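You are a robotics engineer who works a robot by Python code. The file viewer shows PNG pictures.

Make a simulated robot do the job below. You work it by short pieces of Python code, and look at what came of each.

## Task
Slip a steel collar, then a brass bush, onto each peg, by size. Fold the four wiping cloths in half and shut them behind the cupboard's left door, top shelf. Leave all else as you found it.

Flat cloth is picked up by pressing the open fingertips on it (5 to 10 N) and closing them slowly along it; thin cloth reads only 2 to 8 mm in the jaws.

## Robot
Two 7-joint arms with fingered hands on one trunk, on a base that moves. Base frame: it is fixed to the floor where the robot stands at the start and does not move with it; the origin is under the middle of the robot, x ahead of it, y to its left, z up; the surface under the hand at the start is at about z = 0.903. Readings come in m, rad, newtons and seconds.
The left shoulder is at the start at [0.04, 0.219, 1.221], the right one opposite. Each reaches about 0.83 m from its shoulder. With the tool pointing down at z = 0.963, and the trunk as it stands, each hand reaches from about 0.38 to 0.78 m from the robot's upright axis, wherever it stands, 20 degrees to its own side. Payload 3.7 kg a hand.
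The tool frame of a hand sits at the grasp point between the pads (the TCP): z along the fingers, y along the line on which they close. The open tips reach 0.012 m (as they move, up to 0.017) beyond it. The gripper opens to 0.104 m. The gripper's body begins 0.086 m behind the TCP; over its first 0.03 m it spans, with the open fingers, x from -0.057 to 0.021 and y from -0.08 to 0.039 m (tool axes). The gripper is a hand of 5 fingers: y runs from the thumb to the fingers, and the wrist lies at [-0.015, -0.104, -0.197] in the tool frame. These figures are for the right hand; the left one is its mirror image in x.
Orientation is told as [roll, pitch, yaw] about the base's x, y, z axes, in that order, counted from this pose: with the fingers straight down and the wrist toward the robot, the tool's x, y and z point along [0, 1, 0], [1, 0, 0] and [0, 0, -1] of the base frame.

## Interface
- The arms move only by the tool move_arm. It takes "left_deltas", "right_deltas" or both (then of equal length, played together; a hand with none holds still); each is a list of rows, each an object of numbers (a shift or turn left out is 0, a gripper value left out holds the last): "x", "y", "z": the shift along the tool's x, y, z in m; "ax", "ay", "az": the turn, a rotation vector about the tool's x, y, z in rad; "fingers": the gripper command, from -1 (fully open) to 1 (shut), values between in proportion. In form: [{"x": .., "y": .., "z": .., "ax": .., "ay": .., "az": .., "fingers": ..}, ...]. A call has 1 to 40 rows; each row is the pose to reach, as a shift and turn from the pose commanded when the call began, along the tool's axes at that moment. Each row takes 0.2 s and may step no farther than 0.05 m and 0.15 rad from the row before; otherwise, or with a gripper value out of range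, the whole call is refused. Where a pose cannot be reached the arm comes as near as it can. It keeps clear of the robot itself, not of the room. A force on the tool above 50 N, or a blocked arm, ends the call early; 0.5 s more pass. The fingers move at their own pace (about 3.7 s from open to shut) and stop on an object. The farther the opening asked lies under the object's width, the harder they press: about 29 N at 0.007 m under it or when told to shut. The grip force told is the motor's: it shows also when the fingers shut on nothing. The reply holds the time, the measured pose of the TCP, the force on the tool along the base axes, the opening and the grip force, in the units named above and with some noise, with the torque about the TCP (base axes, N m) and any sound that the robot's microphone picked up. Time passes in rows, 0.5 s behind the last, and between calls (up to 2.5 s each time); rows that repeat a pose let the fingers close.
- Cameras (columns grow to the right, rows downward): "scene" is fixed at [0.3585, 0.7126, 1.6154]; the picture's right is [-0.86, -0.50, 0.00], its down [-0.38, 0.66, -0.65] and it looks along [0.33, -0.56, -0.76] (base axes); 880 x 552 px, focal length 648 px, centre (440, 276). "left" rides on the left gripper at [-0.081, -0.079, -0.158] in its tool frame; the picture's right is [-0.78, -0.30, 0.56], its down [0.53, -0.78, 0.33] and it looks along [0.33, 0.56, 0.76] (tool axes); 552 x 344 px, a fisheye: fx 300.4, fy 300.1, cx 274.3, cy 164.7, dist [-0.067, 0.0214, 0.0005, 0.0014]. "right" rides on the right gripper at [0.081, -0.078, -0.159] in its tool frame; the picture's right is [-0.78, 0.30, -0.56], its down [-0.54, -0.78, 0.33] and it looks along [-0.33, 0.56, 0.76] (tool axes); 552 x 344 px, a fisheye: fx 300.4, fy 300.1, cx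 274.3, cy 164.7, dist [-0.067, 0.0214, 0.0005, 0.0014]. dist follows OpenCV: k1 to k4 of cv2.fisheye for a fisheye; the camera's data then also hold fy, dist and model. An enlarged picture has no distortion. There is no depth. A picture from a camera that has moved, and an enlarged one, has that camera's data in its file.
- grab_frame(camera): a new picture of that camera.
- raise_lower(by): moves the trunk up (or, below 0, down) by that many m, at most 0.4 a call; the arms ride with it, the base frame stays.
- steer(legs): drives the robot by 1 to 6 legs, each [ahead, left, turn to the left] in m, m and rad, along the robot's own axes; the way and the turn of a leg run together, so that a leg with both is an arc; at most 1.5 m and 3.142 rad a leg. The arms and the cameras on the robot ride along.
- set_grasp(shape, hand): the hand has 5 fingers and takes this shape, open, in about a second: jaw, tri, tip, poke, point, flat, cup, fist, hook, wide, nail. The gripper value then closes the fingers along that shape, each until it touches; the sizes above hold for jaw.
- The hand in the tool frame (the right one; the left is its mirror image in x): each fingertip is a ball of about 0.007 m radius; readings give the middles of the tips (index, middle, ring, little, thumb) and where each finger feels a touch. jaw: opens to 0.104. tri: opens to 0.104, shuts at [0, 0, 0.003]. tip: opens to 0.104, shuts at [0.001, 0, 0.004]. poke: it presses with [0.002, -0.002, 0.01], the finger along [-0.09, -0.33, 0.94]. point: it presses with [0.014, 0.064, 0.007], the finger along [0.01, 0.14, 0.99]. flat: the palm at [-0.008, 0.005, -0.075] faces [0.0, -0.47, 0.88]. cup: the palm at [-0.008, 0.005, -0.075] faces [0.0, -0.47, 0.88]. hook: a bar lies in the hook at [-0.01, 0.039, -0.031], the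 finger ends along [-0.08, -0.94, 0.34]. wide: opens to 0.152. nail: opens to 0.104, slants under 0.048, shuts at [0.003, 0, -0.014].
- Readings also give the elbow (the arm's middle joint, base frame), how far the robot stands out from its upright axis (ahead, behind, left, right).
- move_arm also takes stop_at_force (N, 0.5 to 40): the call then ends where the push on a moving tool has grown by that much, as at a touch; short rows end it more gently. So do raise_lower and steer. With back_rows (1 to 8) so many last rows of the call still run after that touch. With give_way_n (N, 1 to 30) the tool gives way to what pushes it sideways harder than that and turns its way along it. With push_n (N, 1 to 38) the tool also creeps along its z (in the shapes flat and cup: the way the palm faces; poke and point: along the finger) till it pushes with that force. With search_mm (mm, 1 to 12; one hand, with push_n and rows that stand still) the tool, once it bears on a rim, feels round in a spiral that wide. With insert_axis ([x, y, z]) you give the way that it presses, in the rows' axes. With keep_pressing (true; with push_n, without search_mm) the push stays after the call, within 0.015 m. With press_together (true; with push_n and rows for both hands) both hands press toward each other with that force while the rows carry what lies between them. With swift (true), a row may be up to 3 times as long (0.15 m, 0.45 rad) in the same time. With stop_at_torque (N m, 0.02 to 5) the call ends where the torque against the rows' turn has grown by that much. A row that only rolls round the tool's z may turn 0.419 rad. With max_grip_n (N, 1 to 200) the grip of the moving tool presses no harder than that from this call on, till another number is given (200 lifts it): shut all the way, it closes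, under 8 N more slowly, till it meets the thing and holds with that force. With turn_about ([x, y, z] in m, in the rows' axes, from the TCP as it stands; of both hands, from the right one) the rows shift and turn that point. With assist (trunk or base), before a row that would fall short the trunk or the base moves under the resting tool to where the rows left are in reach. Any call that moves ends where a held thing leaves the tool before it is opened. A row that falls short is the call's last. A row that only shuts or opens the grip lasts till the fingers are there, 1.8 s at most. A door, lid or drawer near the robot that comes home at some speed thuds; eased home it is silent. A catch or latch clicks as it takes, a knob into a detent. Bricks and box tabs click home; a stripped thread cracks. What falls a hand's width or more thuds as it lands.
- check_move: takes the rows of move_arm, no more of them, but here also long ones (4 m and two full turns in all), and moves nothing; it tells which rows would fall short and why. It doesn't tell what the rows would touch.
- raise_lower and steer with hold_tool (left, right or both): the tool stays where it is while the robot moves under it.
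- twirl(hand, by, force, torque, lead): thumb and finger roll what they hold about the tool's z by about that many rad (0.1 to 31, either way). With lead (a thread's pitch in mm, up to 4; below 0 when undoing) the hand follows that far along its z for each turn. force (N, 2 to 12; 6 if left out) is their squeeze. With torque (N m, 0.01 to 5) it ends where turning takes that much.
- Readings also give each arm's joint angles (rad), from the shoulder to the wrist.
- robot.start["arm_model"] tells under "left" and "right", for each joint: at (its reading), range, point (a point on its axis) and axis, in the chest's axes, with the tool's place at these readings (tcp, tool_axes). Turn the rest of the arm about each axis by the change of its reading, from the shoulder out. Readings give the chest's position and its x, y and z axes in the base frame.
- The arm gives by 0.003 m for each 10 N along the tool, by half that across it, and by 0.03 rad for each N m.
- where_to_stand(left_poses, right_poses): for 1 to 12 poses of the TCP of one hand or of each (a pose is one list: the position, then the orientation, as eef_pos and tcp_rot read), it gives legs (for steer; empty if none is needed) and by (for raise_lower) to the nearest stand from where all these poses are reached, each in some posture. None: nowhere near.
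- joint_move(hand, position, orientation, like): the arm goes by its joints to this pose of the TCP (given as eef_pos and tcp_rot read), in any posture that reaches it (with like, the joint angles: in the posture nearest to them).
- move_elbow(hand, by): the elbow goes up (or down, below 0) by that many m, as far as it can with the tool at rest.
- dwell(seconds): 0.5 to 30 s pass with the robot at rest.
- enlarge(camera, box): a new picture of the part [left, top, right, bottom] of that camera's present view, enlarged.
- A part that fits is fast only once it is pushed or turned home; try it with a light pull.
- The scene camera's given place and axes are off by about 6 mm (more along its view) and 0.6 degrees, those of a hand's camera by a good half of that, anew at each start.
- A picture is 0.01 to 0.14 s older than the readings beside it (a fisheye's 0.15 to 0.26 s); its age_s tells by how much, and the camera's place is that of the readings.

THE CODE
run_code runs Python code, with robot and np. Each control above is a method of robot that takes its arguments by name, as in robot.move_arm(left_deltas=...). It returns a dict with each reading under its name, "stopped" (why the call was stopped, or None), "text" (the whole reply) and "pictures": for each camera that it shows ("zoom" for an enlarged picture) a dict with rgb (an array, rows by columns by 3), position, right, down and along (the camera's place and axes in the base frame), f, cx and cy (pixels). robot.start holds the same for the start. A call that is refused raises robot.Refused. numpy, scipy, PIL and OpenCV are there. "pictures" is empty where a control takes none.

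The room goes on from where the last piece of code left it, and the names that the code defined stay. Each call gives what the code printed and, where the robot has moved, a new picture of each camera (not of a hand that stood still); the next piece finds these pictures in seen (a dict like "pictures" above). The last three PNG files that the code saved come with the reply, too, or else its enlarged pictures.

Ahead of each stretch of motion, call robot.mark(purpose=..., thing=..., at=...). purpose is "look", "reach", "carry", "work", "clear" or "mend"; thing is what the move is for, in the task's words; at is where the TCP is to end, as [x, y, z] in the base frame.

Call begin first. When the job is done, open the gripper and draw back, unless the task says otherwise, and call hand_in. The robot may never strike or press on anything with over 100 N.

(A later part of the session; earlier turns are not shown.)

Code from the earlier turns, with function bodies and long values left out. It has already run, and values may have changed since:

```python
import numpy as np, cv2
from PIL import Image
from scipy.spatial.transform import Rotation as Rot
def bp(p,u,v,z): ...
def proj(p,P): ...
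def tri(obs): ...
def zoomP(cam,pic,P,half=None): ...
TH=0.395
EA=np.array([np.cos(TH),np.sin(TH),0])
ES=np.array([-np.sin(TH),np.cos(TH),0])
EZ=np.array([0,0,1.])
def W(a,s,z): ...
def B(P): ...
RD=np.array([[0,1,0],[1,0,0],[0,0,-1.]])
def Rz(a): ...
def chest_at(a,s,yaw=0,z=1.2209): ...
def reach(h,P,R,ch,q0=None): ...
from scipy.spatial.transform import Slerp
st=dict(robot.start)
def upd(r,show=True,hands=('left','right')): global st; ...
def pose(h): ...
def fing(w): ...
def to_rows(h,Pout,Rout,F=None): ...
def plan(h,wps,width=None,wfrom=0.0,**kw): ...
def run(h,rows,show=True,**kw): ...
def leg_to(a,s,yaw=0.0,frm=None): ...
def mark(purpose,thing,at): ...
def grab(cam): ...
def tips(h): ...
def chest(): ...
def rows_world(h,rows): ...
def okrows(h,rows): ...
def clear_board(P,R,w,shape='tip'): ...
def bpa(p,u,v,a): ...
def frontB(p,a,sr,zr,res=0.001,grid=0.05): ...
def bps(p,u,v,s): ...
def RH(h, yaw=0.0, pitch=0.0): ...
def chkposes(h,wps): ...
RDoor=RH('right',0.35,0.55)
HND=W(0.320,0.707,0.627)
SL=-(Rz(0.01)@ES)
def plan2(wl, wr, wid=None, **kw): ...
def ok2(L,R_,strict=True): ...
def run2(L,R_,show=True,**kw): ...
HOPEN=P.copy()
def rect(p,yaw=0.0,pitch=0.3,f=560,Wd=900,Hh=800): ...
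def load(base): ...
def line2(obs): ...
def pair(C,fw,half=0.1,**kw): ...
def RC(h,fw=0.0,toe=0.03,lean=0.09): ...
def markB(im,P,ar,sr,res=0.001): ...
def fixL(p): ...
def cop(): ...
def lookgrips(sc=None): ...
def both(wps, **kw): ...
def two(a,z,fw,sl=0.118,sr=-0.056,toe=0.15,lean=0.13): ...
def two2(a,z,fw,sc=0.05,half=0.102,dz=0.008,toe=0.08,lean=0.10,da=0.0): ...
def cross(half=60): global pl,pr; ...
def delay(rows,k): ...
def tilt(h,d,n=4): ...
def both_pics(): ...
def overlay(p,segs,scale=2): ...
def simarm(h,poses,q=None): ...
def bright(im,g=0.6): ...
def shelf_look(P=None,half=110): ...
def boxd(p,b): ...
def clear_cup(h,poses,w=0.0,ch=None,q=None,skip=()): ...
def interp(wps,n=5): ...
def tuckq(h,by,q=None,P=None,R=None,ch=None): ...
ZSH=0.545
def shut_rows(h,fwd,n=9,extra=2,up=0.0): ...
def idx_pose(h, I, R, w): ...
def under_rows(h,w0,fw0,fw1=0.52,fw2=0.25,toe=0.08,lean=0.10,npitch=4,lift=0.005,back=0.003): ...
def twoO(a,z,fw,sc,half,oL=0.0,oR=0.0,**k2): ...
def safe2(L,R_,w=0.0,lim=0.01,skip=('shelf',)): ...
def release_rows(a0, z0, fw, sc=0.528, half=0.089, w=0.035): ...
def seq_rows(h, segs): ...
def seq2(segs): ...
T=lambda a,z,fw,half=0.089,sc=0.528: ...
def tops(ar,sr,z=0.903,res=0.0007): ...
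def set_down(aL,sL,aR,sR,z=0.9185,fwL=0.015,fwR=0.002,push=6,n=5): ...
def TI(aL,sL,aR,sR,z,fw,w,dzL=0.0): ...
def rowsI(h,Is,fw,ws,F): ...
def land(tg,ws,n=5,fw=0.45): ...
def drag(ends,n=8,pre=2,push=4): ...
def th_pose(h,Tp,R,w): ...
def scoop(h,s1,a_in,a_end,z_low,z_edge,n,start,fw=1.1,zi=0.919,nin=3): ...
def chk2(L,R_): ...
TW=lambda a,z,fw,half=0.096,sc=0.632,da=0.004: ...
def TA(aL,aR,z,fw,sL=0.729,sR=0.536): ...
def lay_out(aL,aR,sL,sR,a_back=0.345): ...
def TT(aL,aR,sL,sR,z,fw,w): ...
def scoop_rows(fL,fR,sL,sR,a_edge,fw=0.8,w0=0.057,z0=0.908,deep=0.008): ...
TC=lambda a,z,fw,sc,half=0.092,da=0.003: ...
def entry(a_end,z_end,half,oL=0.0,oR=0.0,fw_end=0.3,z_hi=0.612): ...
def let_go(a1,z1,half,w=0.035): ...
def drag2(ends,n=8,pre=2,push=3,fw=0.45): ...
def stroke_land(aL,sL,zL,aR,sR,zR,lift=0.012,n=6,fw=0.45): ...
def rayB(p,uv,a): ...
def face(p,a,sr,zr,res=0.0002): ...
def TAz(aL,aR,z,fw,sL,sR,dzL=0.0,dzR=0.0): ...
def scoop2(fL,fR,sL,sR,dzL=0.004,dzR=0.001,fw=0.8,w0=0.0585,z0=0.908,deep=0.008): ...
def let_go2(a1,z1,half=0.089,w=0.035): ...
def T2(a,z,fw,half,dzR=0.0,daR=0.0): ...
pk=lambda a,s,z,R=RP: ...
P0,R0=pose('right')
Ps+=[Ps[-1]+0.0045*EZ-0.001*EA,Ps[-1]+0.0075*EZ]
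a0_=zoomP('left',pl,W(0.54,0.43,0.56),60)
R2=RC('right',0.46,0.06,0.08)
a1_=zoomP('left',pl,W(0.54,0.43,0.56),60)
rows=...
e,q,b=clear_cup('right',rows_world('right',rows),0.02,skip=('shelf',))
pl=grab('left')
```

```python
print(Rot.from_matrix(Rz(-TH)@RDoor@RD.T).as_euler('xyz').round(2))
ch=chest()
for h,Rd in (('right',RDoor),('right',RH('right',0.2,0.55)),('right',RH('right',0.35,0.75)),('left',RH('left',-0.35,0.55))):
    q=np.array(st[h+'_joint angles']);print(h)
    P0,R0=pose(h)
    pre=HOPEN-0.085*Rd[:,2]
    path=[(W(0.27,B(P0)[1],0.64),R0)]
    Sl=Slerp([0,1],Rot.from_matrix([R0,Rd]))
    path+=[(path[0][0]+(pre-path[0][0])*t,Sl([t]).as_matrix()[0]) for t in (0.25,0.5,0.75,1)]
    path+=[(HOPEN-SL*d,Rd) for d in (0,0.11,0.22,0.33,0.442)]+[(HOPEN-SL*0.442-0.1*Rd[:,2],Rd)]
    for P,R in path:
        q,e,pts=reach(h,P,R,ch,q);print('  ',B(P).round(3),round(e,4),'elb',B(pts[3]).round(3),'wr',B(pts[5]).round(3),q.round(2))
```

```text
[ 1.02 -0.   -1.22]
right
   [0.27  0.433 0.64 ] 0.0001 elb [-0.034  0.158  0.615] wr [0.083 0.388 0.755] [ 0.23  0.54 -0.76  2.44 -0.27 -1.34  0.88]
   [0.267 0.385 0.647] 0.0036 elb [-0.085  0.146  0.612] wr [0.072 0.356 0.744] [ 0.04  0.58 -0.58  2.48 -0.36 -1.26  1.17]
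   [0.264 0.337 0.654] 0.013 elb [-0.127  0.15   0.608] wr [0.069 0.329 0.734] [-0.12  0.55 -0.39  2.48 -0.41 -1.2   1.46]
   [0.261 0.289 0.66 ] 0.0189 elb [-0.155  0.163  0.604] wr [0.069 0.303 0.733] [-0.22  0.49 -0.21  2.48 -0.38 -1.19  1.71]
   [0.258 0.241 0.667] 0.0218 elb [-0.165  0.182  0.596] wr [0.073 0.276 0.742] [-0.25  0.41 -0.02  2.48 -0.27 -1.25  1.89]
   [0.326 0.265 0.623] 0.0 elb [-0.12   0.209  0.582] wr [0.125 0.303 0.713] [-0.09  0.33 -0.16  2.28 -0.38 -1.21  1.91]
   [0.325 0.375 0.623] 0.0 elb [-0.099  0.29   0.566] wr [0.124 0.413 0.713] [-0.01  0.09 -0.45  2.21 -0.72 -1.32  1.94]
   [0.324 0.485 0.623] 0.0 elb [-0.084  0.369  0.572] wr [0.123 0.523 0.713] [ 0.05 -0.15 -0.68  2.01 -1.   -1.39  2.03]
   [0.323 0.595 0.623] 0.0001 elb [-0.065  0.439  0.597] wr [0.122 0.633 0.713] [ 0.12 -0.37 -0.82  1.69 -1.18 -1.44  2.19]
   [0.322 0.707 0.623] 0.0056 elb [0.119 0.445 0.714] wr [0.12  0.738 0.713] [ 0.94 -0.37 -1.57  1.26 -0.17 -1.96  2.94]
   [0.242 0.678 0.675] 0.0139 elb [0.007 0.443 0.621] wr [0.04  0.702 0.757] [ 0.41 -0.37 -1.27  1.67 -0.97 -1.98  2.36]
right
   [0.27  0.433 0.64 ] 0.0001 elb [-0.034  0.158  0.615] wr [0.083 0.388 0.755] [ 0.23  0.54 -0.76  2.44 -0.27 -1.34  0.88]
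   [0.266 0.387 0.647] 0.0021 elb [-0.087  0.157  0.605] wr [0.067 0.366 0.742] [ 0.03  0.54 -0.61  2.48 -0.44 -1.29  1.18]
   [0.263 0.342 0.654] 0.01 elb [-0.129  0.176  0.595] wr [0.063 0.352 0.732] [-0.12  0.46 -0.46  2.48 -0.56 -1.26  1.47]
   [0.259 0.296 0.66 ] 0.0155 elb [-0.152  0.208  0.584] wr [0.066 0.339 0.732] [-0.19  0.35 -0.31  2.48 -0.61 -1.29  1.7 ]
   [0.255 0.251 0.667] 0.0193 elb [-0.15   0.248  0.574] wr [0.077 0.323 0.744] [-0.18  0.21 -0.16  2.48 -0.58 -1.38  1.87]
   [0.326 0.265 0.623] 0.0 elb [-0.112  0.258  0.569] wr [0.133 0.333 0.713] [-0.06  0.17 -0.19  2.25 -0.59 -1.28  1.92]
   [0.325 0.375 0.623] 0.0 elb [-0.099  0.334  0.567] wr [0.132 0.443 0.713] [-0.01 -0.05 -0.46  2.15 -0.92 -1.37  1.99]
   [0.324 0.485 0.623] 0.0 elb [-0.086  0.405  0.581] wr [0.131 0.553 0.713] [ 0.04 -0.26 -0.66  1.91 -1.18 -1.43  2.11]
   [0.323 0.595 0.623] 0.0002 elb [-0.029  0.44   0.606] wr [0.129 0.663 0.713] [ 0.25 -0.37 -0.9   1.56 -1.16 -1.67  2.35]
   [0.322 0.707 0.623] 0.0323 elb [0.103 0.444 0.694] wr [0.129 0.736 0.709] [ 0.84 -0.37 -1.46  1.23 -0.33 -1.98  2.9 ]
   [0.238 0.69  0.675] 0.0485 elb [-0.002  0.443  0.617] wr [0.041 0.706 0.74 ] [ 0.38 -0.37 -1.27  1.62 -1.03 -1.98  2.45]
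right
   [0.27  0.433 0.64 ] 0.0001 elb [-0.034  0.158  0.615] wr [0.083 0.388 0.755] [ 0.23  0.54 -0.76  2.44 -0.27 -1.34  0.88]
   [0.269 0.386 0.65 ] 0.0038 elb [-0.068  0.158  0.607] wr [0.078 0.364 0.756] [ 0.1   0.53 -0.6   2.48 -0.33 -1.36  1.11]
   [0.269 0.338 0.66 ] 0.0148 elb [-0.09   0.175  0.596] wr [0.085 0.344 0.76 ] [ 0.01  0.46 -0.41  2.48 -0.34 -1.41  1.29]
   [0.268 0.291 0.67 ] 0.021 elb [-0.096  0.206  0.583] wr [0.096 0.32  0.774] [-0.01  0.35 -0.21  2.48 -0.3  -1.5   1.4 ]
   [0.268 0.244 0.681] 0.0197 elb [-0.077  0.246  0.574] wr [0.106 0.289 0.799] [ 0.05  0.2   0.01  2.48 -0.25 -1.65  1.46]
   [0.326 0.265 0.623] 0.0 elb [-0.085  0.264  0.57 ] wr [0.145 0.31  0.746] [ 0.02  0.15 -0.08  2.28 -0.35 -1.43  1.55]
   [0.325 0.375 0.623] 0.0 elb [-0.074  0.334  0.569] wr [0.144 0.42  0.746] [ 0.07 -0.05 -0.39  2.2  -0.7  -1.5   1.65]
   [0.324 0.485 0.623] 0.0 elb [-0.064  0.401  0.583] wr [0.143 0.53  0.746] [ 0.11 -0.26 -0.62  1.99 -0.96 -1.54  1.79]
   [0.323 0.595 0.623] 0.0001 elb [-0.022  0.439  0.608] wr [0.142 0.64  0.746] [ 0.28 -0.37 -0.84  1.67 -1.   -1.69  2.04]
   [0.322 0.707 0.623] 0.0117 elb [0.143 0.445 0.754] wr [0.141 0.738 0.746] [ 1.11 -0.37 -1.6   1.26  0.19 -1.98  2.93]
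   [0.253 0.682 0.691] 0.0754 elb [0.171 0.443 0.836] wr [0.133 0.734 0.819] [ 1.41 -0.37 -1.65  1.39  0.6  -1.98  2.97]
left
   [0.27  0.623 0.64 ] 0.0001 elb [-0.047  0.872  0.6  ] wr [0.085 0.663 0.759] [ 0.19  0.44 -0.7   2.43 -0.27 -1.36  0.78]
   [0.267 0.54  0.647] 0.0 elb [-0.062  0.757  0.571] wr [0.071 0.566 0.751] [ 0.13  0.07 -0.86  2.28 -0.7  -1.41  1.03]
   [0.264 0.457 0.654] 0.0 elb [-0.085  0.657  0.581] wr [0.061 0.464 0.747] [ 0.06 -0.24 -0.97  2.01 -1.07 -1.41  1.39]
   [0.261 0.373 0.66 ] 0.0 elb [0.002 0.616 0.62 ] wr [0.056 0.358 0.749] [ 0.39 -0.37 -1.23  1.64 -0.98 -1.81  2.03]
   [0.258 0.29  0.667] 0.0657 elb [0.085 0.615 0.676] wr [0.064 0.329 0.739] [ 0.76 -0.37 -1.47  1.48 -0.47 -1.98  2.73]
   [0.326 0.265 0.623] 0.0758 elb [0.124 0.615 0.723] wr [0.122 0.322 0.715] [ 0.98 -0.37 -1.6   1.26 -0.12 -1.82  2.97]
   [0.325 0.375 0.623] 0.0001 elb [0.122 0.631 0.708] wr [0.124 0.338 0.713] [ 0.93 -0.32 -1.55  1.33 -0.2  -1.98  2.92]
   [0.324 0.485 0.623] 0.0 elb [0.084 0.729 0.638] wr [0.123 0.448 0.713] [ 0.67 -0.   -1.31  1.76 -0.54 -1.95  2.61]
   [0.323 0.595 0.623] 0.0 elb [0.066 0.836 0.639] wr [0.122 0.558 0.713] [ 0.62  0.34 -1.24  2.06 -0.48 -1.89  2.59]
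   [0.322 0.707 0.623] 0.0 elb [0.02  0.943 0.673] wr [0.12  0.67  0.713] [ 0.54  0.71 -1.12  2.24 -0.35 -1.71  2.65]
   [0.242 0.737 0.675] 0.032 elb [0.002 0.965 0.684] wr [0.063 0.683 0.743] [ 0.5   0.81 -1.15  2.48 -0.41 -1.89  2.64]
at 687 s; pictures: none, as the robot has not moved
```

```python
for base in ((-0.257,0.626,0.02),(-0.25,0.527,0.004),(-0.25,0.57,0.004),(-0.24,0.59,0.004)):
    ch=chest_at(base[0],base[1],base[2],0.883);h='right';Rd=RDoor
    q=np.array(st[h+'_joint angles']);print(base)
    P0,R0=pose(h);P0=P0+W(base[0]+0.1523,base[1]-0.5273,0)
    pre=HOPEN-0.075*Rd[:,2]
    Sl=Slerp([0,1],Rot.from_matrix([R0,Rd]))
    path=[(P0+(pre-P0)*t,Sl([t]).as_matrix()[0]) for t in (0.25,0.5,0.75,1)]
    path+=[(HOPEN-SL*d,Rd) for d in (0,0.11,0.22,0.33,0.39,0.442)]+[(HOPEN-SL*0.442-0.1*Rd[:,2],Rd)]
    for P,R in path:
        q,e,pts=reach(h,P,R,ch,q)
        print('  ',B(P).round(3),round(e,4),'elb',B(pts[3]).round(3),q.round(2))
print(robot.start['arm_model']['right'].keys() if isinstance(robot.start['arm_model']['right'],dict) else '')
```

```text
(-0.257, 0.626, 0.02)
   [0.31  0.459 0.66 ] 0.0 elb [-0.09   0.262  0.629] [ 0.38  0.51 -0.47  2.05 -0.06 -1.11  1.04]
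   [0.295 0.387 0.661] 0.0 elb [-0.137  0.251  0.617] [ 0.2   0.53 -0.25  2.12 -0.08 -1.08  1.29]
   [0.281 0.315 0.661] 0.0 elb [-0.171  0.253  0.608] [ 0.07  0.51 -0.02  2.14 -0.03 -1.08  1.5 ]
   [0.266 0.243 0.662] 0.0 elb [-0.186  0.262  0.601] [ 0.02  0.46  0.2   2.12  0.05 -1.13  1.67]
   [0.326 0.265 0.623] 0.0 elb [-0.144  0.289  0.596] [ 0.17  0.38  0.06  1.87 -0.09 -1.    1.7 ]
   [0.325 0.375 0.623] 0.0 elb [-0.133  0.362  0.579] [ 0.2   0.15 -0.12  1.94 -0.39 -1.12  1.77]
   [0.324 0.485 0.623] 0.0 elb [-0.124  0.437  0.58 ] [ 0.23 -0.07 -0.31  1.86 -0.69 -1.18  1.87]
   [0.323 0.595 0.623] 0.0 elb [-0.116  0.505  0.598] [ 0.28 -0.28 -0.46  1.66 -0.95 -1.22  2.02]
   [0.322 0.655 0.623] 0.0 elb [-0.104  0.533  0.614] [ 0.34 -0.37 -0.55  1.5  -1.04 -1.27  2.14]
   [0.322 0.707 0.623] 0.0 elb [-0.07   0.536  0.633] [ 0.48 -0.37 -0.72  1.32 -0.97 -1.41  2.32]
   [0.242 0.678 0.675] 0.0 elb [-0.113  0.522  0.606] [ 0.31 -0.32 -0.82  1.76 -1.03 -1.61  2.09]
(-0.25, 0.527, 0.004)
   [0.315 0.385 0.66 ] 0.0002 elb [-0.077  0.185  0.622] [ 0.41  0.43 -0.53  2.04 -0.12 -1.14  1.04]
   [0.299 0.338 0.661] 0.0 elb [-0.118  0.193  0.601] [ 0.25  0.39 -0.36  2.12 -0.21 -1.16  1.28]
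   [0.282 0.291 0.661] 0.0 elb [-0.149  0.212  0.586] [ 0.14  0.32 -0.19  2.18 -0.26 -1.2   1.49]
   [0.266 0.243 0.662] 0.0 elb [-0.166  0.238  0.576] [ 0.08  0.22 -0.03  2.22 -0.26 -1.26  1.67]
   [0.326 0.265 0.623] 0.0001 elb [-0.133  0.26   0.579] [ 0.19  0.15 -0.1   1.95 -0.37 -1.11  1.75]
   [0.325 0.375 0.623] 0.0 elb [-0.125  0.335  0.579] [ 0.21 -0.07 -0.29  1.89 -0.67 -1.17  1.84]
   [0.324 0.485 0.623] 0.0 elb [-0.118  0.404  0.596] [ 0.25 -0.28 -0.45  1.7  -0.94 -1.21  1.99]
   [0.323 0.595 0.623] 0.0002 elb [-0.076  0.434  0.626] [ 0.43 -0.37 -0.7   1.38 -0.99 -1.38  2.28]
   [0.322 0.655 0.623] 0.0001 elb [-0.018  0.438  0.669] [ 0.7  -0.37 -1.01  1.12 -0.71 -1.57  2.56]
   [0.322 0.707 0.623] 0.018 elb [0.044 0.441 0.752] [ 1.1  -0.37 -1.57  0.99 -0.01 -1.66  2.95]
   [0.242 0.678 0.675] 0.0 elb [0.012 0.432 0.696] [ 0.86 -0.34 -1.32  1.38 -0.43 -1.98  2.65]
(-0.25, 0.57, 0.004)
   [0.315 0.417 0.66 ] 0.0002 elb [-0.081  0.219  0.625] [ 0.41  0.46 -0.51  2.04 -0.09 -1.13  1.03]
   [0.299 0.359 0.661] 0.0 elb [-0.124  0.219  0.607] [ 0.24  0.45 -0.32  2.12 -0.15 -1.13  1.28]
   [0.282 0.301 0.661] 0.0 elb [-0.157  0.23   0.594] [ 0.12  0.39 -0.12  2.17 -0.16 -1.15  1.49]
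   [0.266 0.243 0.662] 0.0 elb [-0.174  0.248  0.584] [ 0.06  0.32  0.07  2.2  -0.12 -1.21  1.67]
   [0.326 0.265 0.623] 0.0002 elb [-0.137  0.274  0.584] [ 0.18  0.24 -0.03  1.93 -0.25 -1.07  1.72]
   [0.325 0.375 0.623] 0.0 elb [-0.128  0.349  0.577] [ 0.2   0.02 -0.22  1.93 -0.56 -1.15  1.8 ]
   [0.324 0.485 0.623] 0.0 elb [-0.122  0.421  0.587] [ 0.23 -0.2  -0.4   1.79 -0.84 -1.19  1.92]
   [0.323 0.595 0.623] 0.0 elb [-0.104  0.475  0.612] [ 0.32 -0.37 -0.56  1.52 -1.04 -1.27  2.13]
   [0.322 0.655 0.623] 0.0 elb [-0.063  0.478  0.634] [ 0.49 -0.37 -0.77  1.31 -0.95 -1.44  2.34]
   [0.322 0.707 0.623] 0.0001 elb [-0.006  0.482  0.681] [ 0.76 -0.37 -1.1   1.08 -0.61 -1.61  2.62]
   [0.242 0.678 0.675] 0.0 elb [-0.018  0.451  0.653] [ 0.67 -0.26 -1.16  1.57 -0.67 -1.92  2.44]
(-0.24, 0.59, 0.004)
   [0.323 0.432 0.66 ] 0.0002 elb [-0.074  0.234  0.625] [ 0.4   0.47 -0.5   2.05 -0.08 -1.12  1.04]
   [0.304 0.369 0.661] 0.0 elb [-0.121  0.229  0.609] [ 0.21  0.48 -0.29  2.14 -0.13 -1.12  1.28]
   [0.285 0.306 0.661] 0.0 elb [-0.158  0.236  0.598] [ 0.08  0.44 -0.08  2.19 -0.12 -1.14  1.5 ]
   [0.266 0.243 0.662] 0.0 elb [-0.178  0.25   0.589] [ 0.01  0.38  0.12  2.21 -0.05 -1.19  1.67]
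   [0.326 0.265 0.623] 0.0 elb [-0.138  0.277  0.586] [ 0.14  0.3   0.01  1.96 -0.19 -1.06  1.72]
   [0.325 0.375 0.623] 0.0 elb [-0.128  0.352  0.575] [ 0.17  0.07 -0.19  1.97 -0.5  -1.15  1.79]
   [0.324 0.485 0.623] 0.0 elb [-0.121  0.426  0.581] [ 0.2  -0.15 -0.39  1.86 -0.8  -1.2   1.9 ]
   [0.323 0.595 0.623] 0.0 elb [-0.111  0.491  0.604] [ 0.25 -0.36 -0.53  1.62 -1.05 -1.24  2.07]
   [0.322 0.655 0.623] 0.0001 elb [-0.077  0.497  0.62 ] [ 0.39 -0.37 -0.7   1.43 -1.02 -1.39  2.25]
   [0.322 0.707 0.623] 0.0001 elb [-0.029  0.5    0.651] [ 0.6  -0.37 -0.93  1.22 -0.83 -1.55  2.47]
   [0.242 0.678 0.675] 0.0 elb [-0.057  0.478  0.623] [ 0.47 -0.29 -1.03  1.67 -0.9  -1.81  2.26]
dict_keys(['at', 'range', 'point', 'axis', 'slides', 'tcp', 'tool_axes'])
at 687 s; pictures: none, as the robot has not moved
```

```python
mark('clear','orange wiping cloth',W(0.30,0.40,0.65))
tg=(W(0.30,0.645,0.635),RC('left',0.48,0.08,0.10)),(W(0.315,0.405,0.65),RC('right',0.54,0.08,0.10))
L,R_=seq2([([tg],dict(v=0.03,acc=0.009),None)])
safe2(L,R_,w=0.035,lim=0.009);ok2(L,R_);run2(L,R_)
mark('reach',"cupboard's left door",W(0.21,0.50,0.65))
upd(robot.steer(legs=[leg_to(-0.257,0.626,0.02)]))
upd(robot.set_grasp(shape='jaw',hand='right'),hands=('right',))
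pl=grab('left');pr=grab('right');both_pics()
```

```text
left 0.0002 {}
right 0.0001 {'door': 0.047}
t 689.2 stopped: None | base [-0.1523  0.5273  0.004 ] chest z 0.8823
  left B [0.3009 0.6451 0.6351] rpy [-0.054 -0.477 -0.084] F [0.2, -0.7, -0.1] w 0.0363 gf 0.0 elb [-0.027  0.889  0.611]
  right B [0.3155 0.4051 0.6498] rpy [ 0.051 -0.541  0.106] F [0.2, -0.1, -0.5] w 0.0 gf 0.1 elb [-0.014  0.14   0.634]
  > left joints allow a turn about the tool's z of: [5.411, -1.222]
  > right joints allow a turn about the tool's z of: [1.396, -5.411]
  > stops so far: 2
t 691.0 stopped: None | base [-0.2589  0.6232  0.016 ] chest z 0.8824
  left B [0.194  0.7472 0.6353] rpy [-0.056 -0.476 -0.07 ] F [-0.1, -0.5, -0.4] w 0.0363 gf 0.1 elb [-0.137  0.987  0.611]
  right B [0.212 0.507 0.65 ] rpy [ 0.051 -0.541  0.12 ] F [0.3, -0.1, -0.7] w 0.0 gf 0.2 elb [-0.114  0.237  0.634]
  > stops so far: 2
t 691.9 stopped: None | base [-0.2592  0.6234  0.016 ] chest z 0.8824
  right B [0.212  0.507  0.6498] rpy [ 0.051 -0.541  0.12 ] F [0.3, 0.0, -0.5] w 0.0967 gf 0.0 elb [-0.114  0.237  0.634]
  > stops so far: 2
at 692 s; pictures: scene, right, left, z1.png
```

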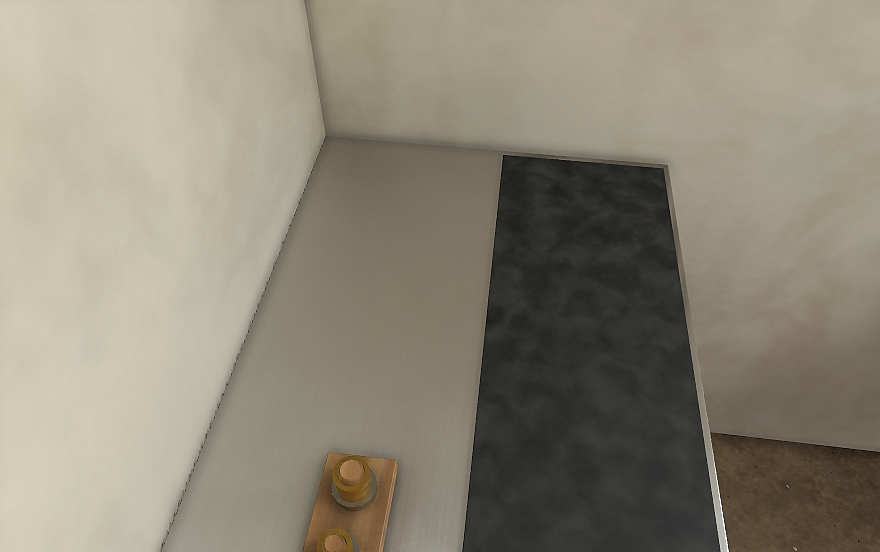

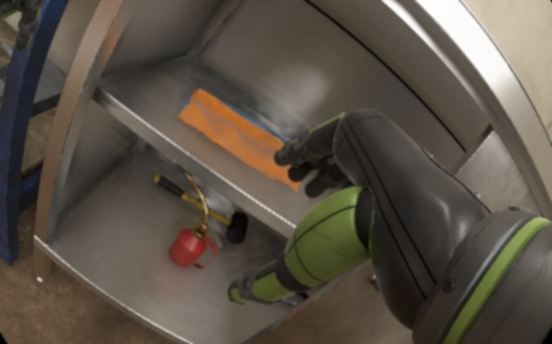

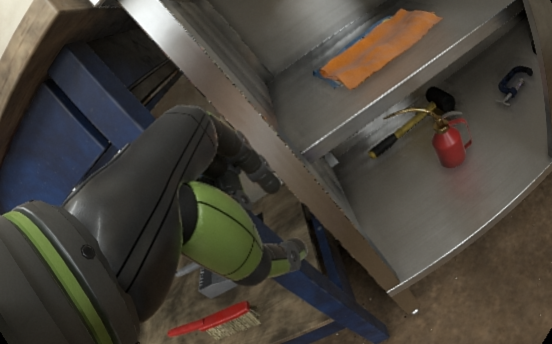

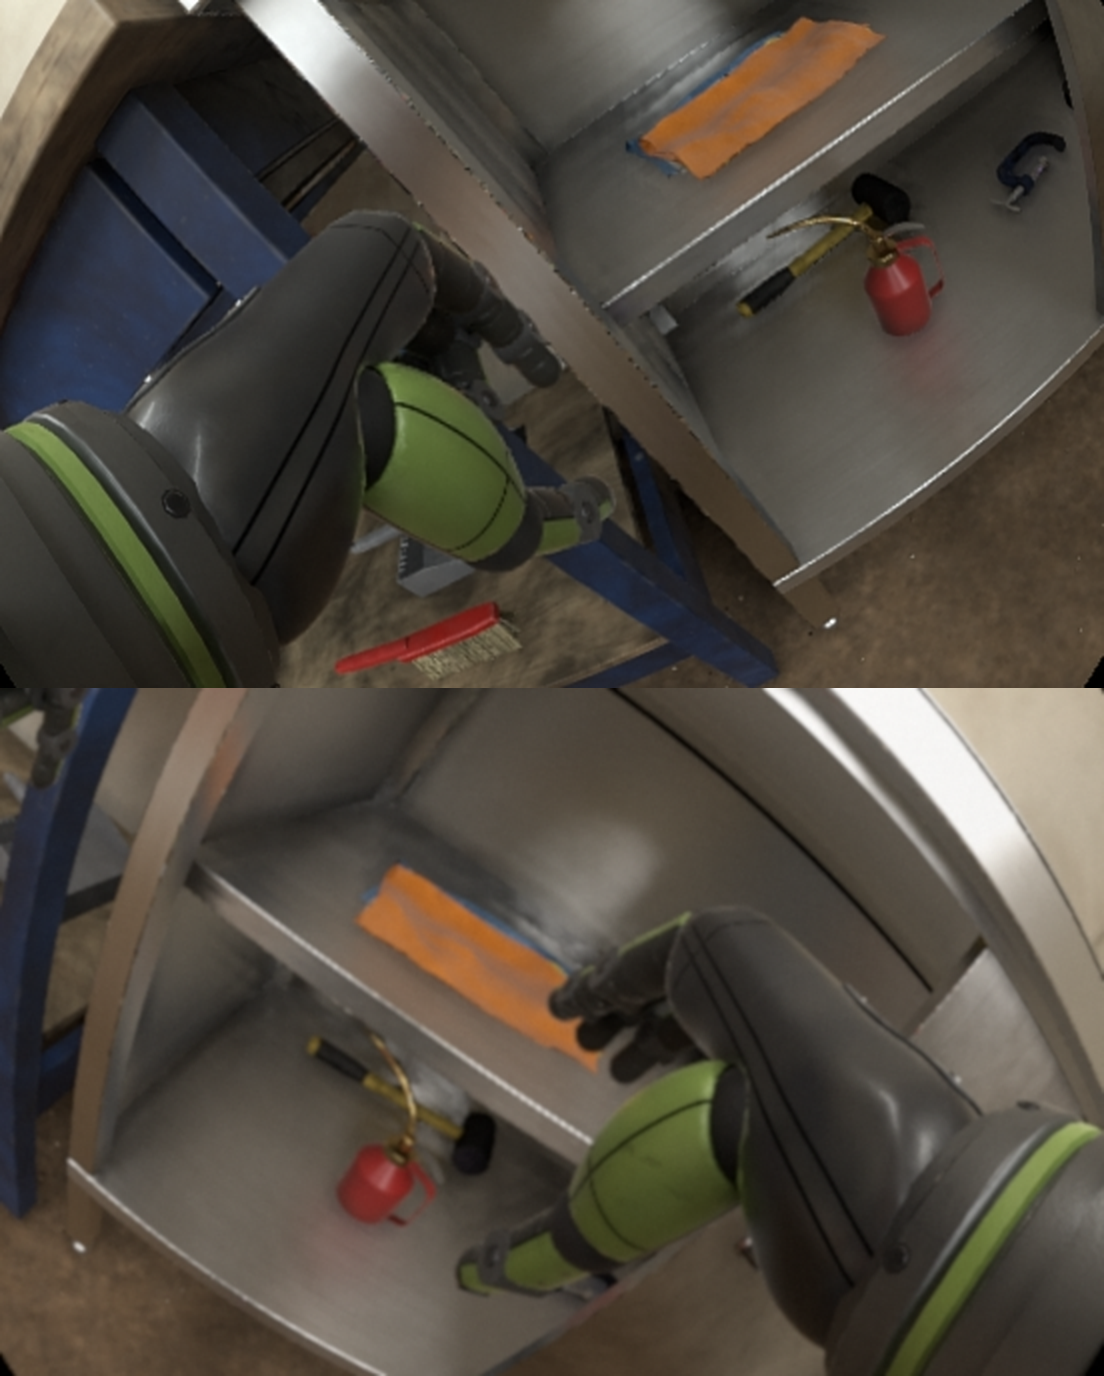

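```python
a_=zoomP('left',pl,W(0.55,0.63,0.555),24);b_=zoomP('left',pl,W(0.58,0.42,0.555),24);c_=zoomP('right',pr,W(0.55,0.63,0.555),26);d_=zoomP('left',pl,W(0.57,0.53,0.555),70)
Image.fromarray(np.vstack([np.hstack([bright(a_['rgb'],0.75),bright(b_['rgb'],0.75)]),np.hstack([bright(c_['rgb'],0.75),bright(d_['rgb'],0.75)])])).save('z2.png')
```

```text
at 692 s; pictures: z2.png
```

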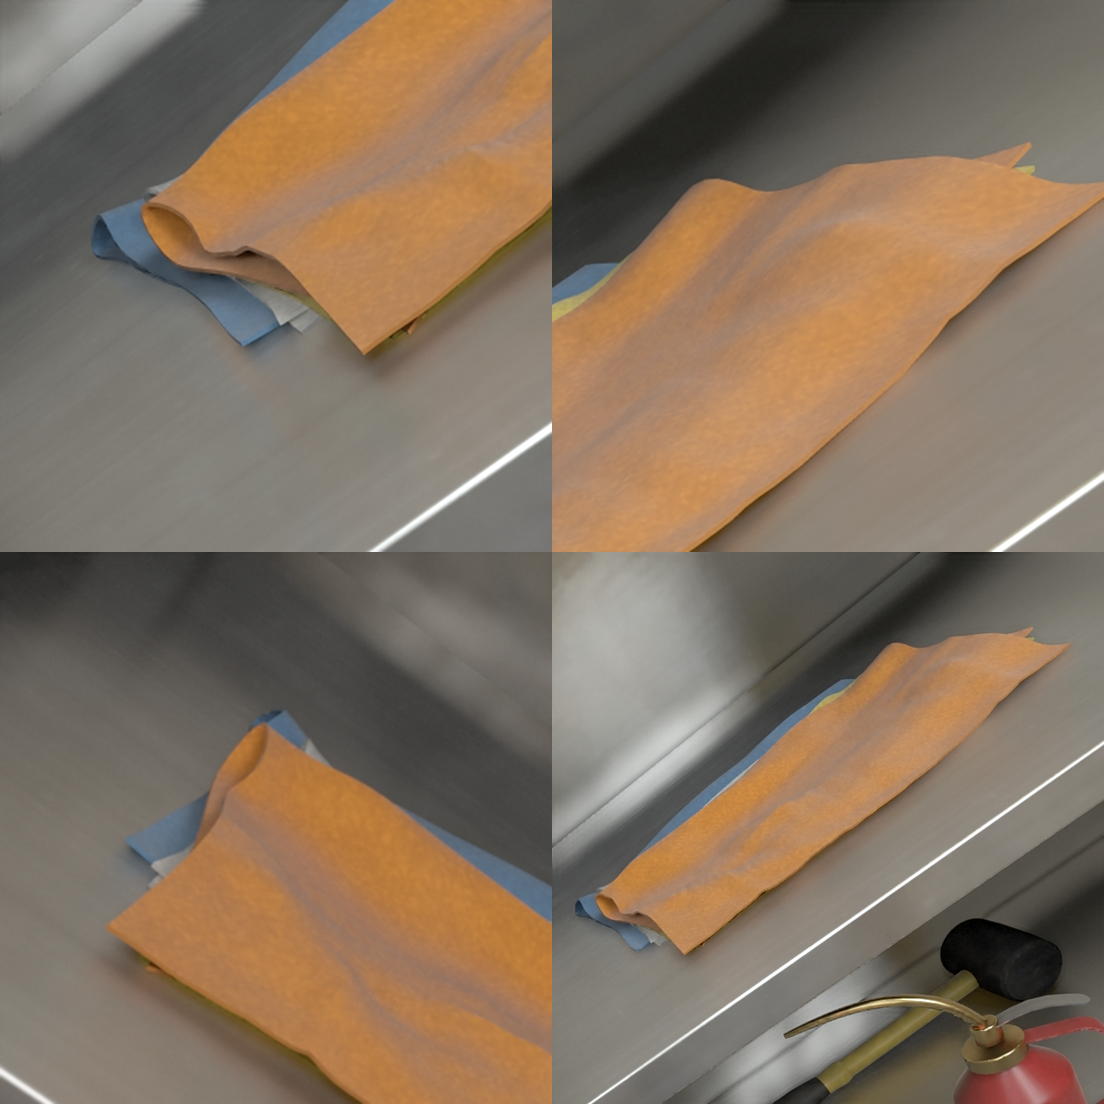

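```python
for nm,p,uv,z in (('topL',a_,(365,354),0.549),('lowL',a_,(412,333),0.549),('topR',d_,(1069-552,646-552),0.547),('lowR',d_,(1032-552,628-552),0.555),('lowR',d_,(1032-552,628-552),0.56),('foldL',a_,(143,210),0.565),('blueC',a_,(243,345),0.547),('whiteC',a_,(278,326),0.549),('whiteC2',a_,(301,332),0.547)):
    print(nm,B(bp(fixL(p),*uv,z)).round(3))
for nm,uv in (('topL',(108,927-552)),('lowL',(148,968-552))): print(nm,B(bp(c_,*uv,0.549)).round(3))
for nm,u1,u2 in (('topL',(365,354),(108,375)),('lowL',(412,333),(148,416)),('blue',(243,345),(126,287))):
    r=tri([(fixL(a_),*u1),(c_,*u2)]);print(nm,B(r[0]).round(4),np.round(r[1],4))
```

```text
topL [0.487 0.634 0.549]
lowL [0.481 0.624 0.549]
topR [0.529 0.387 0.547]
lowR [0.562 0.381 0.555]
lowR [0.549 0.389 0.56 ]
foldL [0.617 0.648 0.565]
blueC [0.539 0.651 0.547]
whiteC [0.53  0.642 0.549]
whiteC2 [0.524 0.639 0.547]
topL [0.463 0.641 0.549]
lowL [0.458 0.629 0.549]
topL [0.4456 0.6375 0.5623] [0.0045 0.0045]
lowL [0.4484 0.6273 0.5587] [0.0046 0.0046]
blue [0.4935 0.653  0.5598] [0.0049 0.0049]
at 692 s; pictures: none, as the robot has not moved
```

```python
mark('reach',"cupboard's left door",HOPEN-0.07*RDoor[:,2])
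pre=HOPEN-0.07*RDoor[:,2]
PR,RR0=pose('right');PL,RL0=pose('left')
Rm=Slerp([0,1],Rot.from_matrix([RR0,RDoor]))([0.72]).as_matrix()[0]
RLp=Rz(0.3)@RC('left',0.35,0.0,0.05)
Rml=Slerp([0,1],Rot.from_matrix([RL0,RLp]))([0.7]).as_matrix()[0]
L,R_=seq2([([((W(0.16,0.91,0.615),Rml),(W(0.232,0.30,0.668),Rm)),((W(0.135,0.975,0.605),RLp),(pre,RDoor))],dict(v=0.032,acc=0.008,blend=0.03),None)])
for q in R_: q['fingers']=fing(0.05)
print(len(L))
for h,rows in (('left',L),('right',R_)):
    e,q,b=clear_cup(h,rows_world(h,rows),0.06);print(h,e,b)
ok2(L,R_);run2(L,R_)
pr=grab('right');z_=zoomP('right',pr,HOPEN,90)
im=z_['rgb'].copy()
for P in (HOPEN,HOPEN+0.04*EZ,HOPEN-0.04*EZ):
    u=proj(z_,P);cv2.circle(im,(int(u[0]),int(u[1])),4,(255,0,0),1)
Image.fromarray(im).save('z2.png')
```

```text
17
left 0.0002 {}
right 0.0002 {'handle': (np.float64(0.034), 'hand0', [0.25, 0.274, 0.664])}
t 695.7 stopped: None | base [-0.2591  0.6234  0.016 ] chest z 0.8825
  left B [0.1344 0.9747 0.6051] rpy [-0.05  -0.354  0.309] F [0.1, -0.5, -0.2] w 0.0363 gf 0.0 elb [-0.276  1.1    0.699]
  right B [0.2699 0.2453 0.6598] rpy [ 1.019  0.    -1.221] F [0.3, -0.2, -1.0] w 0.0495 gf 0.1 elb [-0.183  0.262  0.603]
  > left joints allow a turn about the tool's z of: [0.873, -1.571]
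  > right joints allow a turn about the tool's z of: [1.745, -5.934]
  > stops so far: 2
at 696 s; pictures: scene, right, left, z2.png
```

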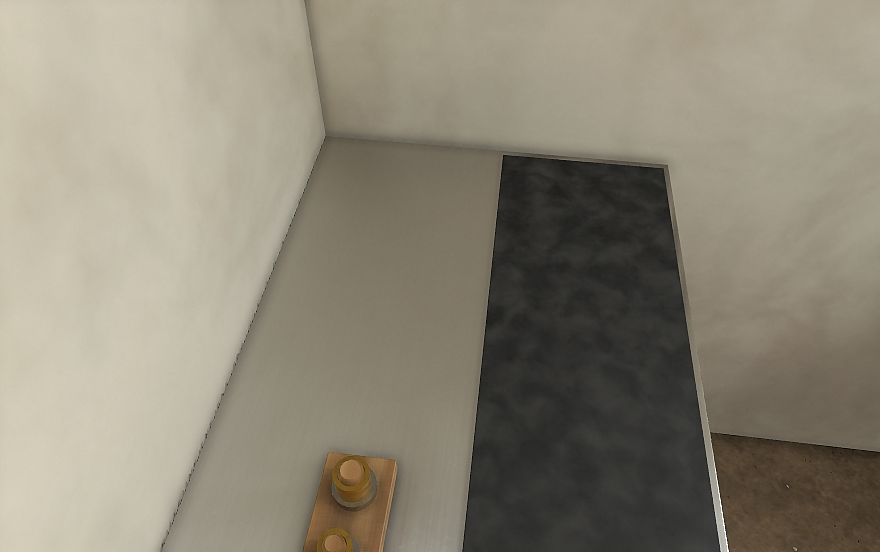

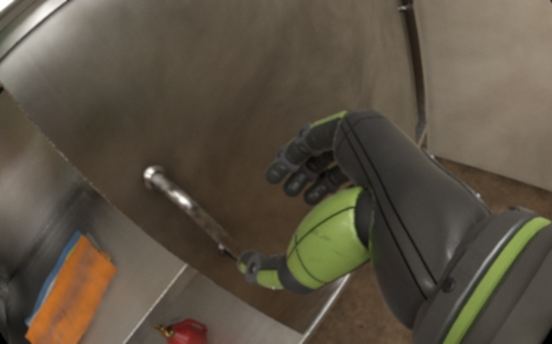

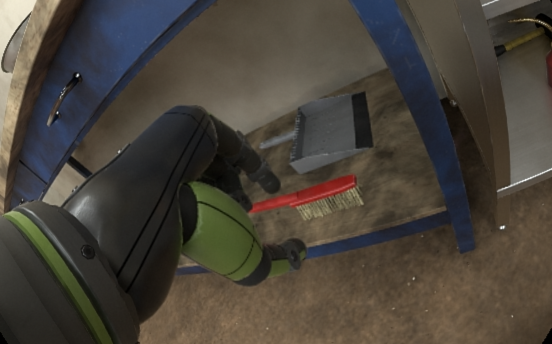

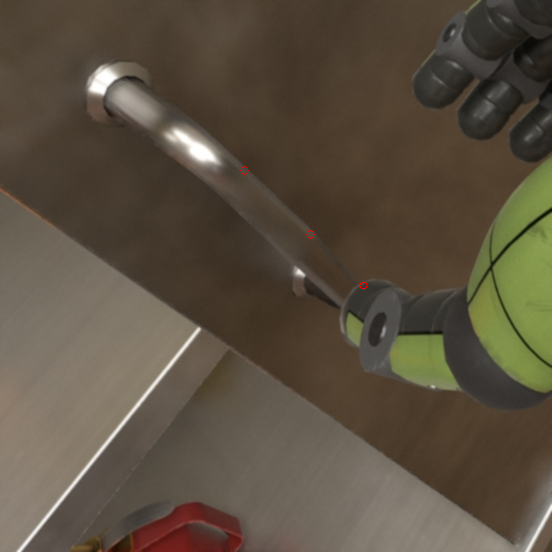

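```python
G=HOPEN+0.004*ES
mark('reach',"cupboard's left door",G)
rows=plan('right',[(G,RDoor)],v=0.018,acc=0.007)
for k,q in enumerate(rows): q['fingers']=fing(0.05) if k<len(rows)-2 else fing(0.038)
rows+=[dict(rows[-1],fingers=1.0),dict(rows[-1],fingers=1.0)]
okrows('right',rows);run('right',rows,max_grip_n=40)
```

```text
t 699.2 stopped: None | base [-0.259   0.6235  0.016 ] chest z 0.8824
  right B [0.3269 0.2721 0.622 ] rpy [ 1.016 -0.007 -1.219] F [1.3, 5.0, -0.9] w 0.0023 gf 29.1 elb [-0.142  0.292  0.595]
  > right_touch: [[0.0033, 0.0018, -0.0054], [-0.0084, 0.0035, 0.0021], [-0.0239, 0.0043, 0.0076], -, [-0.0009, -0.0064, -0.0046]]
  > right joints allow a turn about the tool's z of: [1.745, -5.934]
  > stops so far: 2
at 699 s; pictures: scene, right
```

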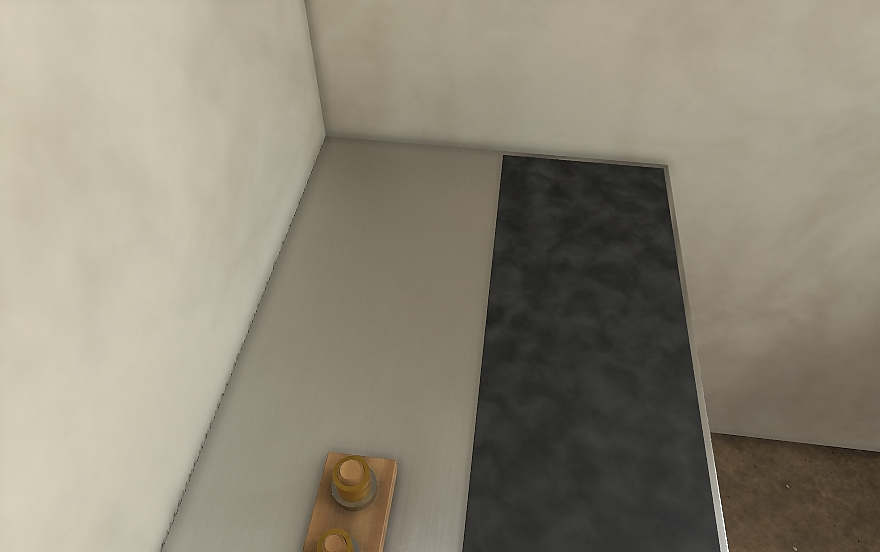

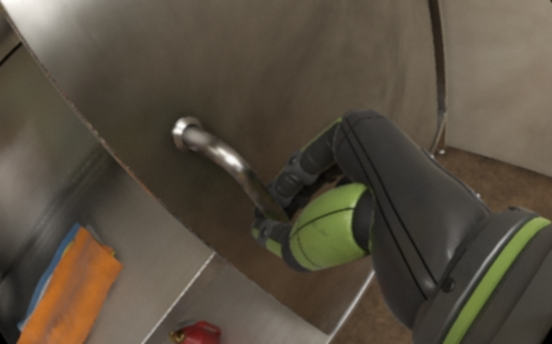

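```python
mark('work',"cupboard's left door",W(0.324,0.706,0.624))
P0,R0=pose('right');Pe=P0-SL*(0.688-B(P0)[1])
rows=plan('right',[(Pe,R0)],v=0.026,acc=0.005);print(len(rows));okrows('right',rows)
r=run('right',rows,give_way_n=10)
pr=grab('right');pl=grab('left');both_pics()
```

```text
22
t 703.2 stopped: stopped in row 18 (right hand): the arm was blocked (hand on something outside); the commanded pose is now the measured one | base [-0.2589  0.6278  0.022 ] chest z 0.8819
  right B [0.3254 0.6036 0.622 ] rpy [ 1.004 -0.03  -1.23 ] F [-1.9, 10.3, -1.0] w 0.0008 gf 28.8 elb [-0.085  0.473  0.599]
  > right_touch: [[0.0049, 0.0012, -0.0038], [-0.0139, 0.0031, 0.0031], [-0.026, 0.0034, 0.0055], -, [0.0004, -0.0052, -0.0057]]
  > right joints allow a turn about the tool's z of: [0.0, -6.283]
  > stops so far: 3
  > stopped in row 18 (right hand): the arm was blocked (hand on something outside); the commanded pose is now the measured one
at 703 s; pictures: scene, right, z1.png
```

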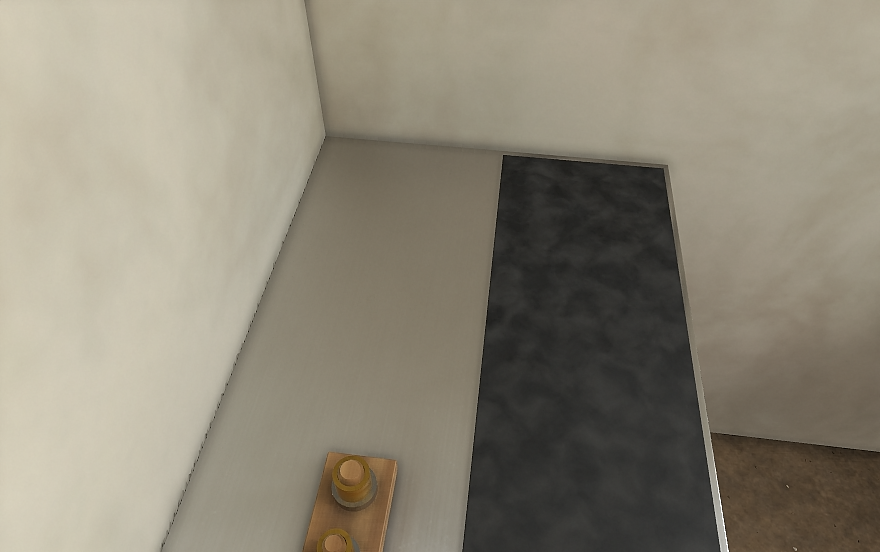

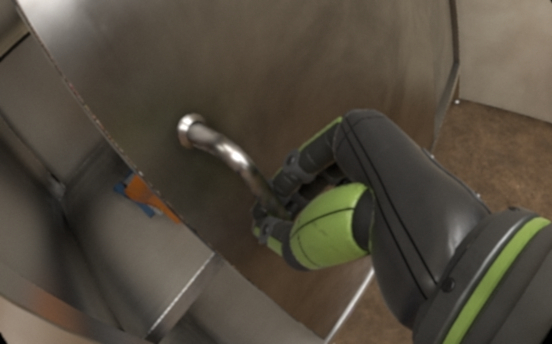

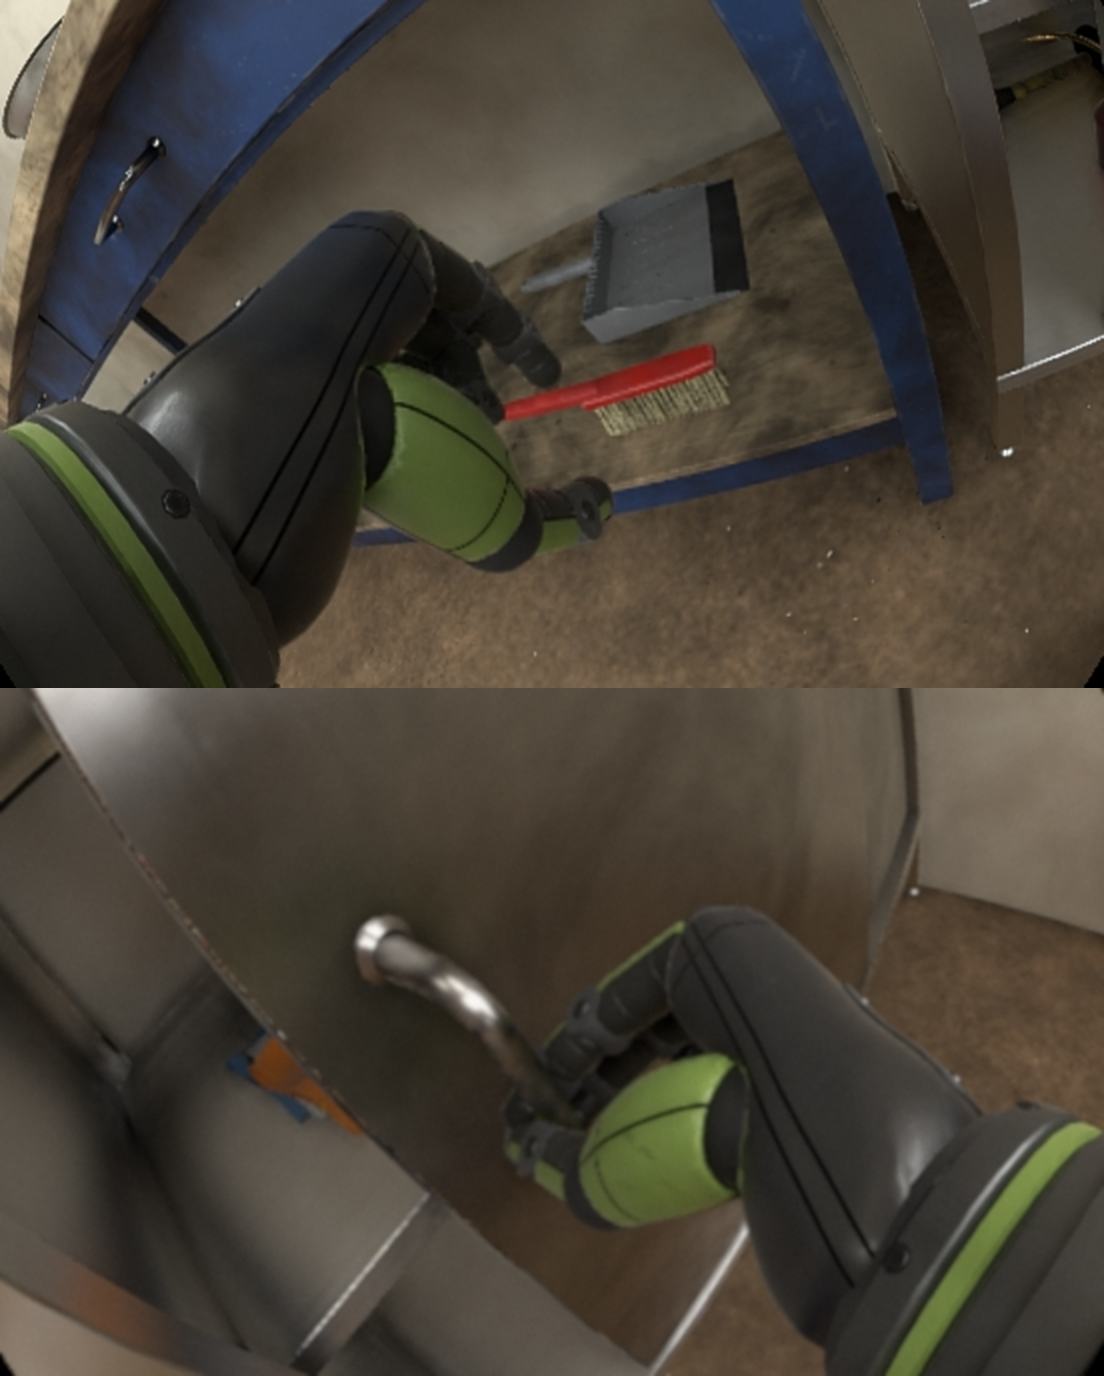

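```python
print(r['text'])
print([ (np.round(x,2)) for x in robot.start['arm_model']['right']['range']])
F=np.array(st['right_force']);print('F bench',F@EA,F@ES)
P0,R0=pose('right');Pe=P0-SL*(0.712-B(P0)[1])
rows=plan('right',[(Pe,R0)],v=0.015,acc=0.005);print(robot.check_move(right_deltas=rows)['text'])
q=np.array(st['right_joint angles']);ch=chest()
for t in np.linspace(0,1,5):
    q,e,pts=reach('right',P0+(Pe-P0)*t,R0,ch,q);print(round(e,4),q.round(2),B(pts[3]).round(3),B(pts[5]).round(3))
```

```text
clock: 703.2
left_eef_pos: [-0.2523, 0.9535, 0.6044]
left_tcp_rot: [-0.05, -0.353, 0.705]
left_force: [-0.1, -0.4, -0.2]
left_torque: [0.05, -0.02, 0.05]
left_grip_width: 0.0363
left_gripper_force: 0.0
left_shape: tip
left_fingertips: [[0.0, 0.0252, 0.0038], [0.0079, -0.0034, -0.0475], [0.0254, -0.007, -0.0559], [0.0359, -0.0096, -0.062], [0.0, -0.0258, 0.0028]]
left_joint angles: [-0.365, 0.929, 0.077, 2.428, 0.134, -1.157, 1.007]
left_elbow: [-0.679, 0.909, 0.699]
right_eef_pos: [0.0681, 0.6824, 0.622]
right_tcp_rot: [1.004, -0.03, -0.835]
right_force: [-1.9, 10.3, -1.0]
right_torque: [-0.27, -0.26, -0.01]
right_grip_width: 0.0008
right_gripper_force: 28.8
right_shape: jaw
right_fingertips: [[0.0057, 0.0016, 0.0012], [-0.0114, 0.008, 0.0054], [-0.0281, 0.0052, 0.0007], [-0.0418, 0.0036, -0.0116], [0.0002, -0.0072, 0.0014]]
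right_touch: [[0.0049, 0.0012, -0.0038], [-0.0139, 0.0031, 0.0031], [-0.026, 0.0034, 0.0055], -, [0.0004, -0.0052, -0.0057]]
right_joint angles: [0.379, -0.161, -0.613, 1.639, -0.862, -1.377, 2.122]
right_elbow: [-0.26, 0.404, 0.5991]
right joints allow a turn about the tool's z of: [0.0, -6.283]
trunk travel left (down, up): [-0.119, 0.352]
robot x, y, heading: [-0.4805, 0.4798, 0.417]
stands out: [0.6, 0.46, 0.56, 0.28]
chest position: [-0.4803, 0.4817, 0.8819]
chest axes: [[0.9149, 0.4037, -0.0001], [-0.4037, 0.9149, -0.003], [-0.0011, 0.0028, 1.0]]
stops so far: 3
stopped in row 18 (right hand): the arm was blocked (hand on something outside); the commanded pose is now the measured one
[array([-1.15,  2.97]), array([-0.4 ,  2.57]), array([-2.57,  2.57]), array([0.03, 2.51]), array([-2.86,  2.86]), array([-2.01,  2.01]), array([-3.,  3.])]
F bench 2.2098308724350013 10.238000171675774
every row is in reach
right fingertips at the last pose, as now bent (base frame): [[0.032, 0.777, 0.628], [0.032, 0.767, 0.611], [0.021, 0.761, 0.6], [0.007, 0.75, 0.595], [0.025, 0.781, 0.623]]
0.0001 [ 0.38 -0.16 -0.61  1.62 -0.87 -1.37  2.13] [-0.085  0.474  0.601] [0.125 0.646 0.712]
0.0 [ 0.41 -0.22 -0.64  1.55 -0.91 -1.39  2.17] [-0.081  0.492  0.607] [0.125 0.673 0.712]
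0.0 [ 0.43 -0.28 -0.67  1.47 -0.94 -1.4   2.21] [-0.077  0.51   0.616] [0.125 0.701 0.712]
0.0 [ 0.46 -0.34 -0.69  1.38 -0.97 -1.4   2.26] [-0.073  0.528  0.625] [0.124 0.728 0.712]
0.0 [ 0.52 -0.37 -0.74  1.28 -0.96 -1.44  2.33] [-0.061  0.54   0.638] [0.124 0.755 0.712]
at 703 s; pictures: scene
```

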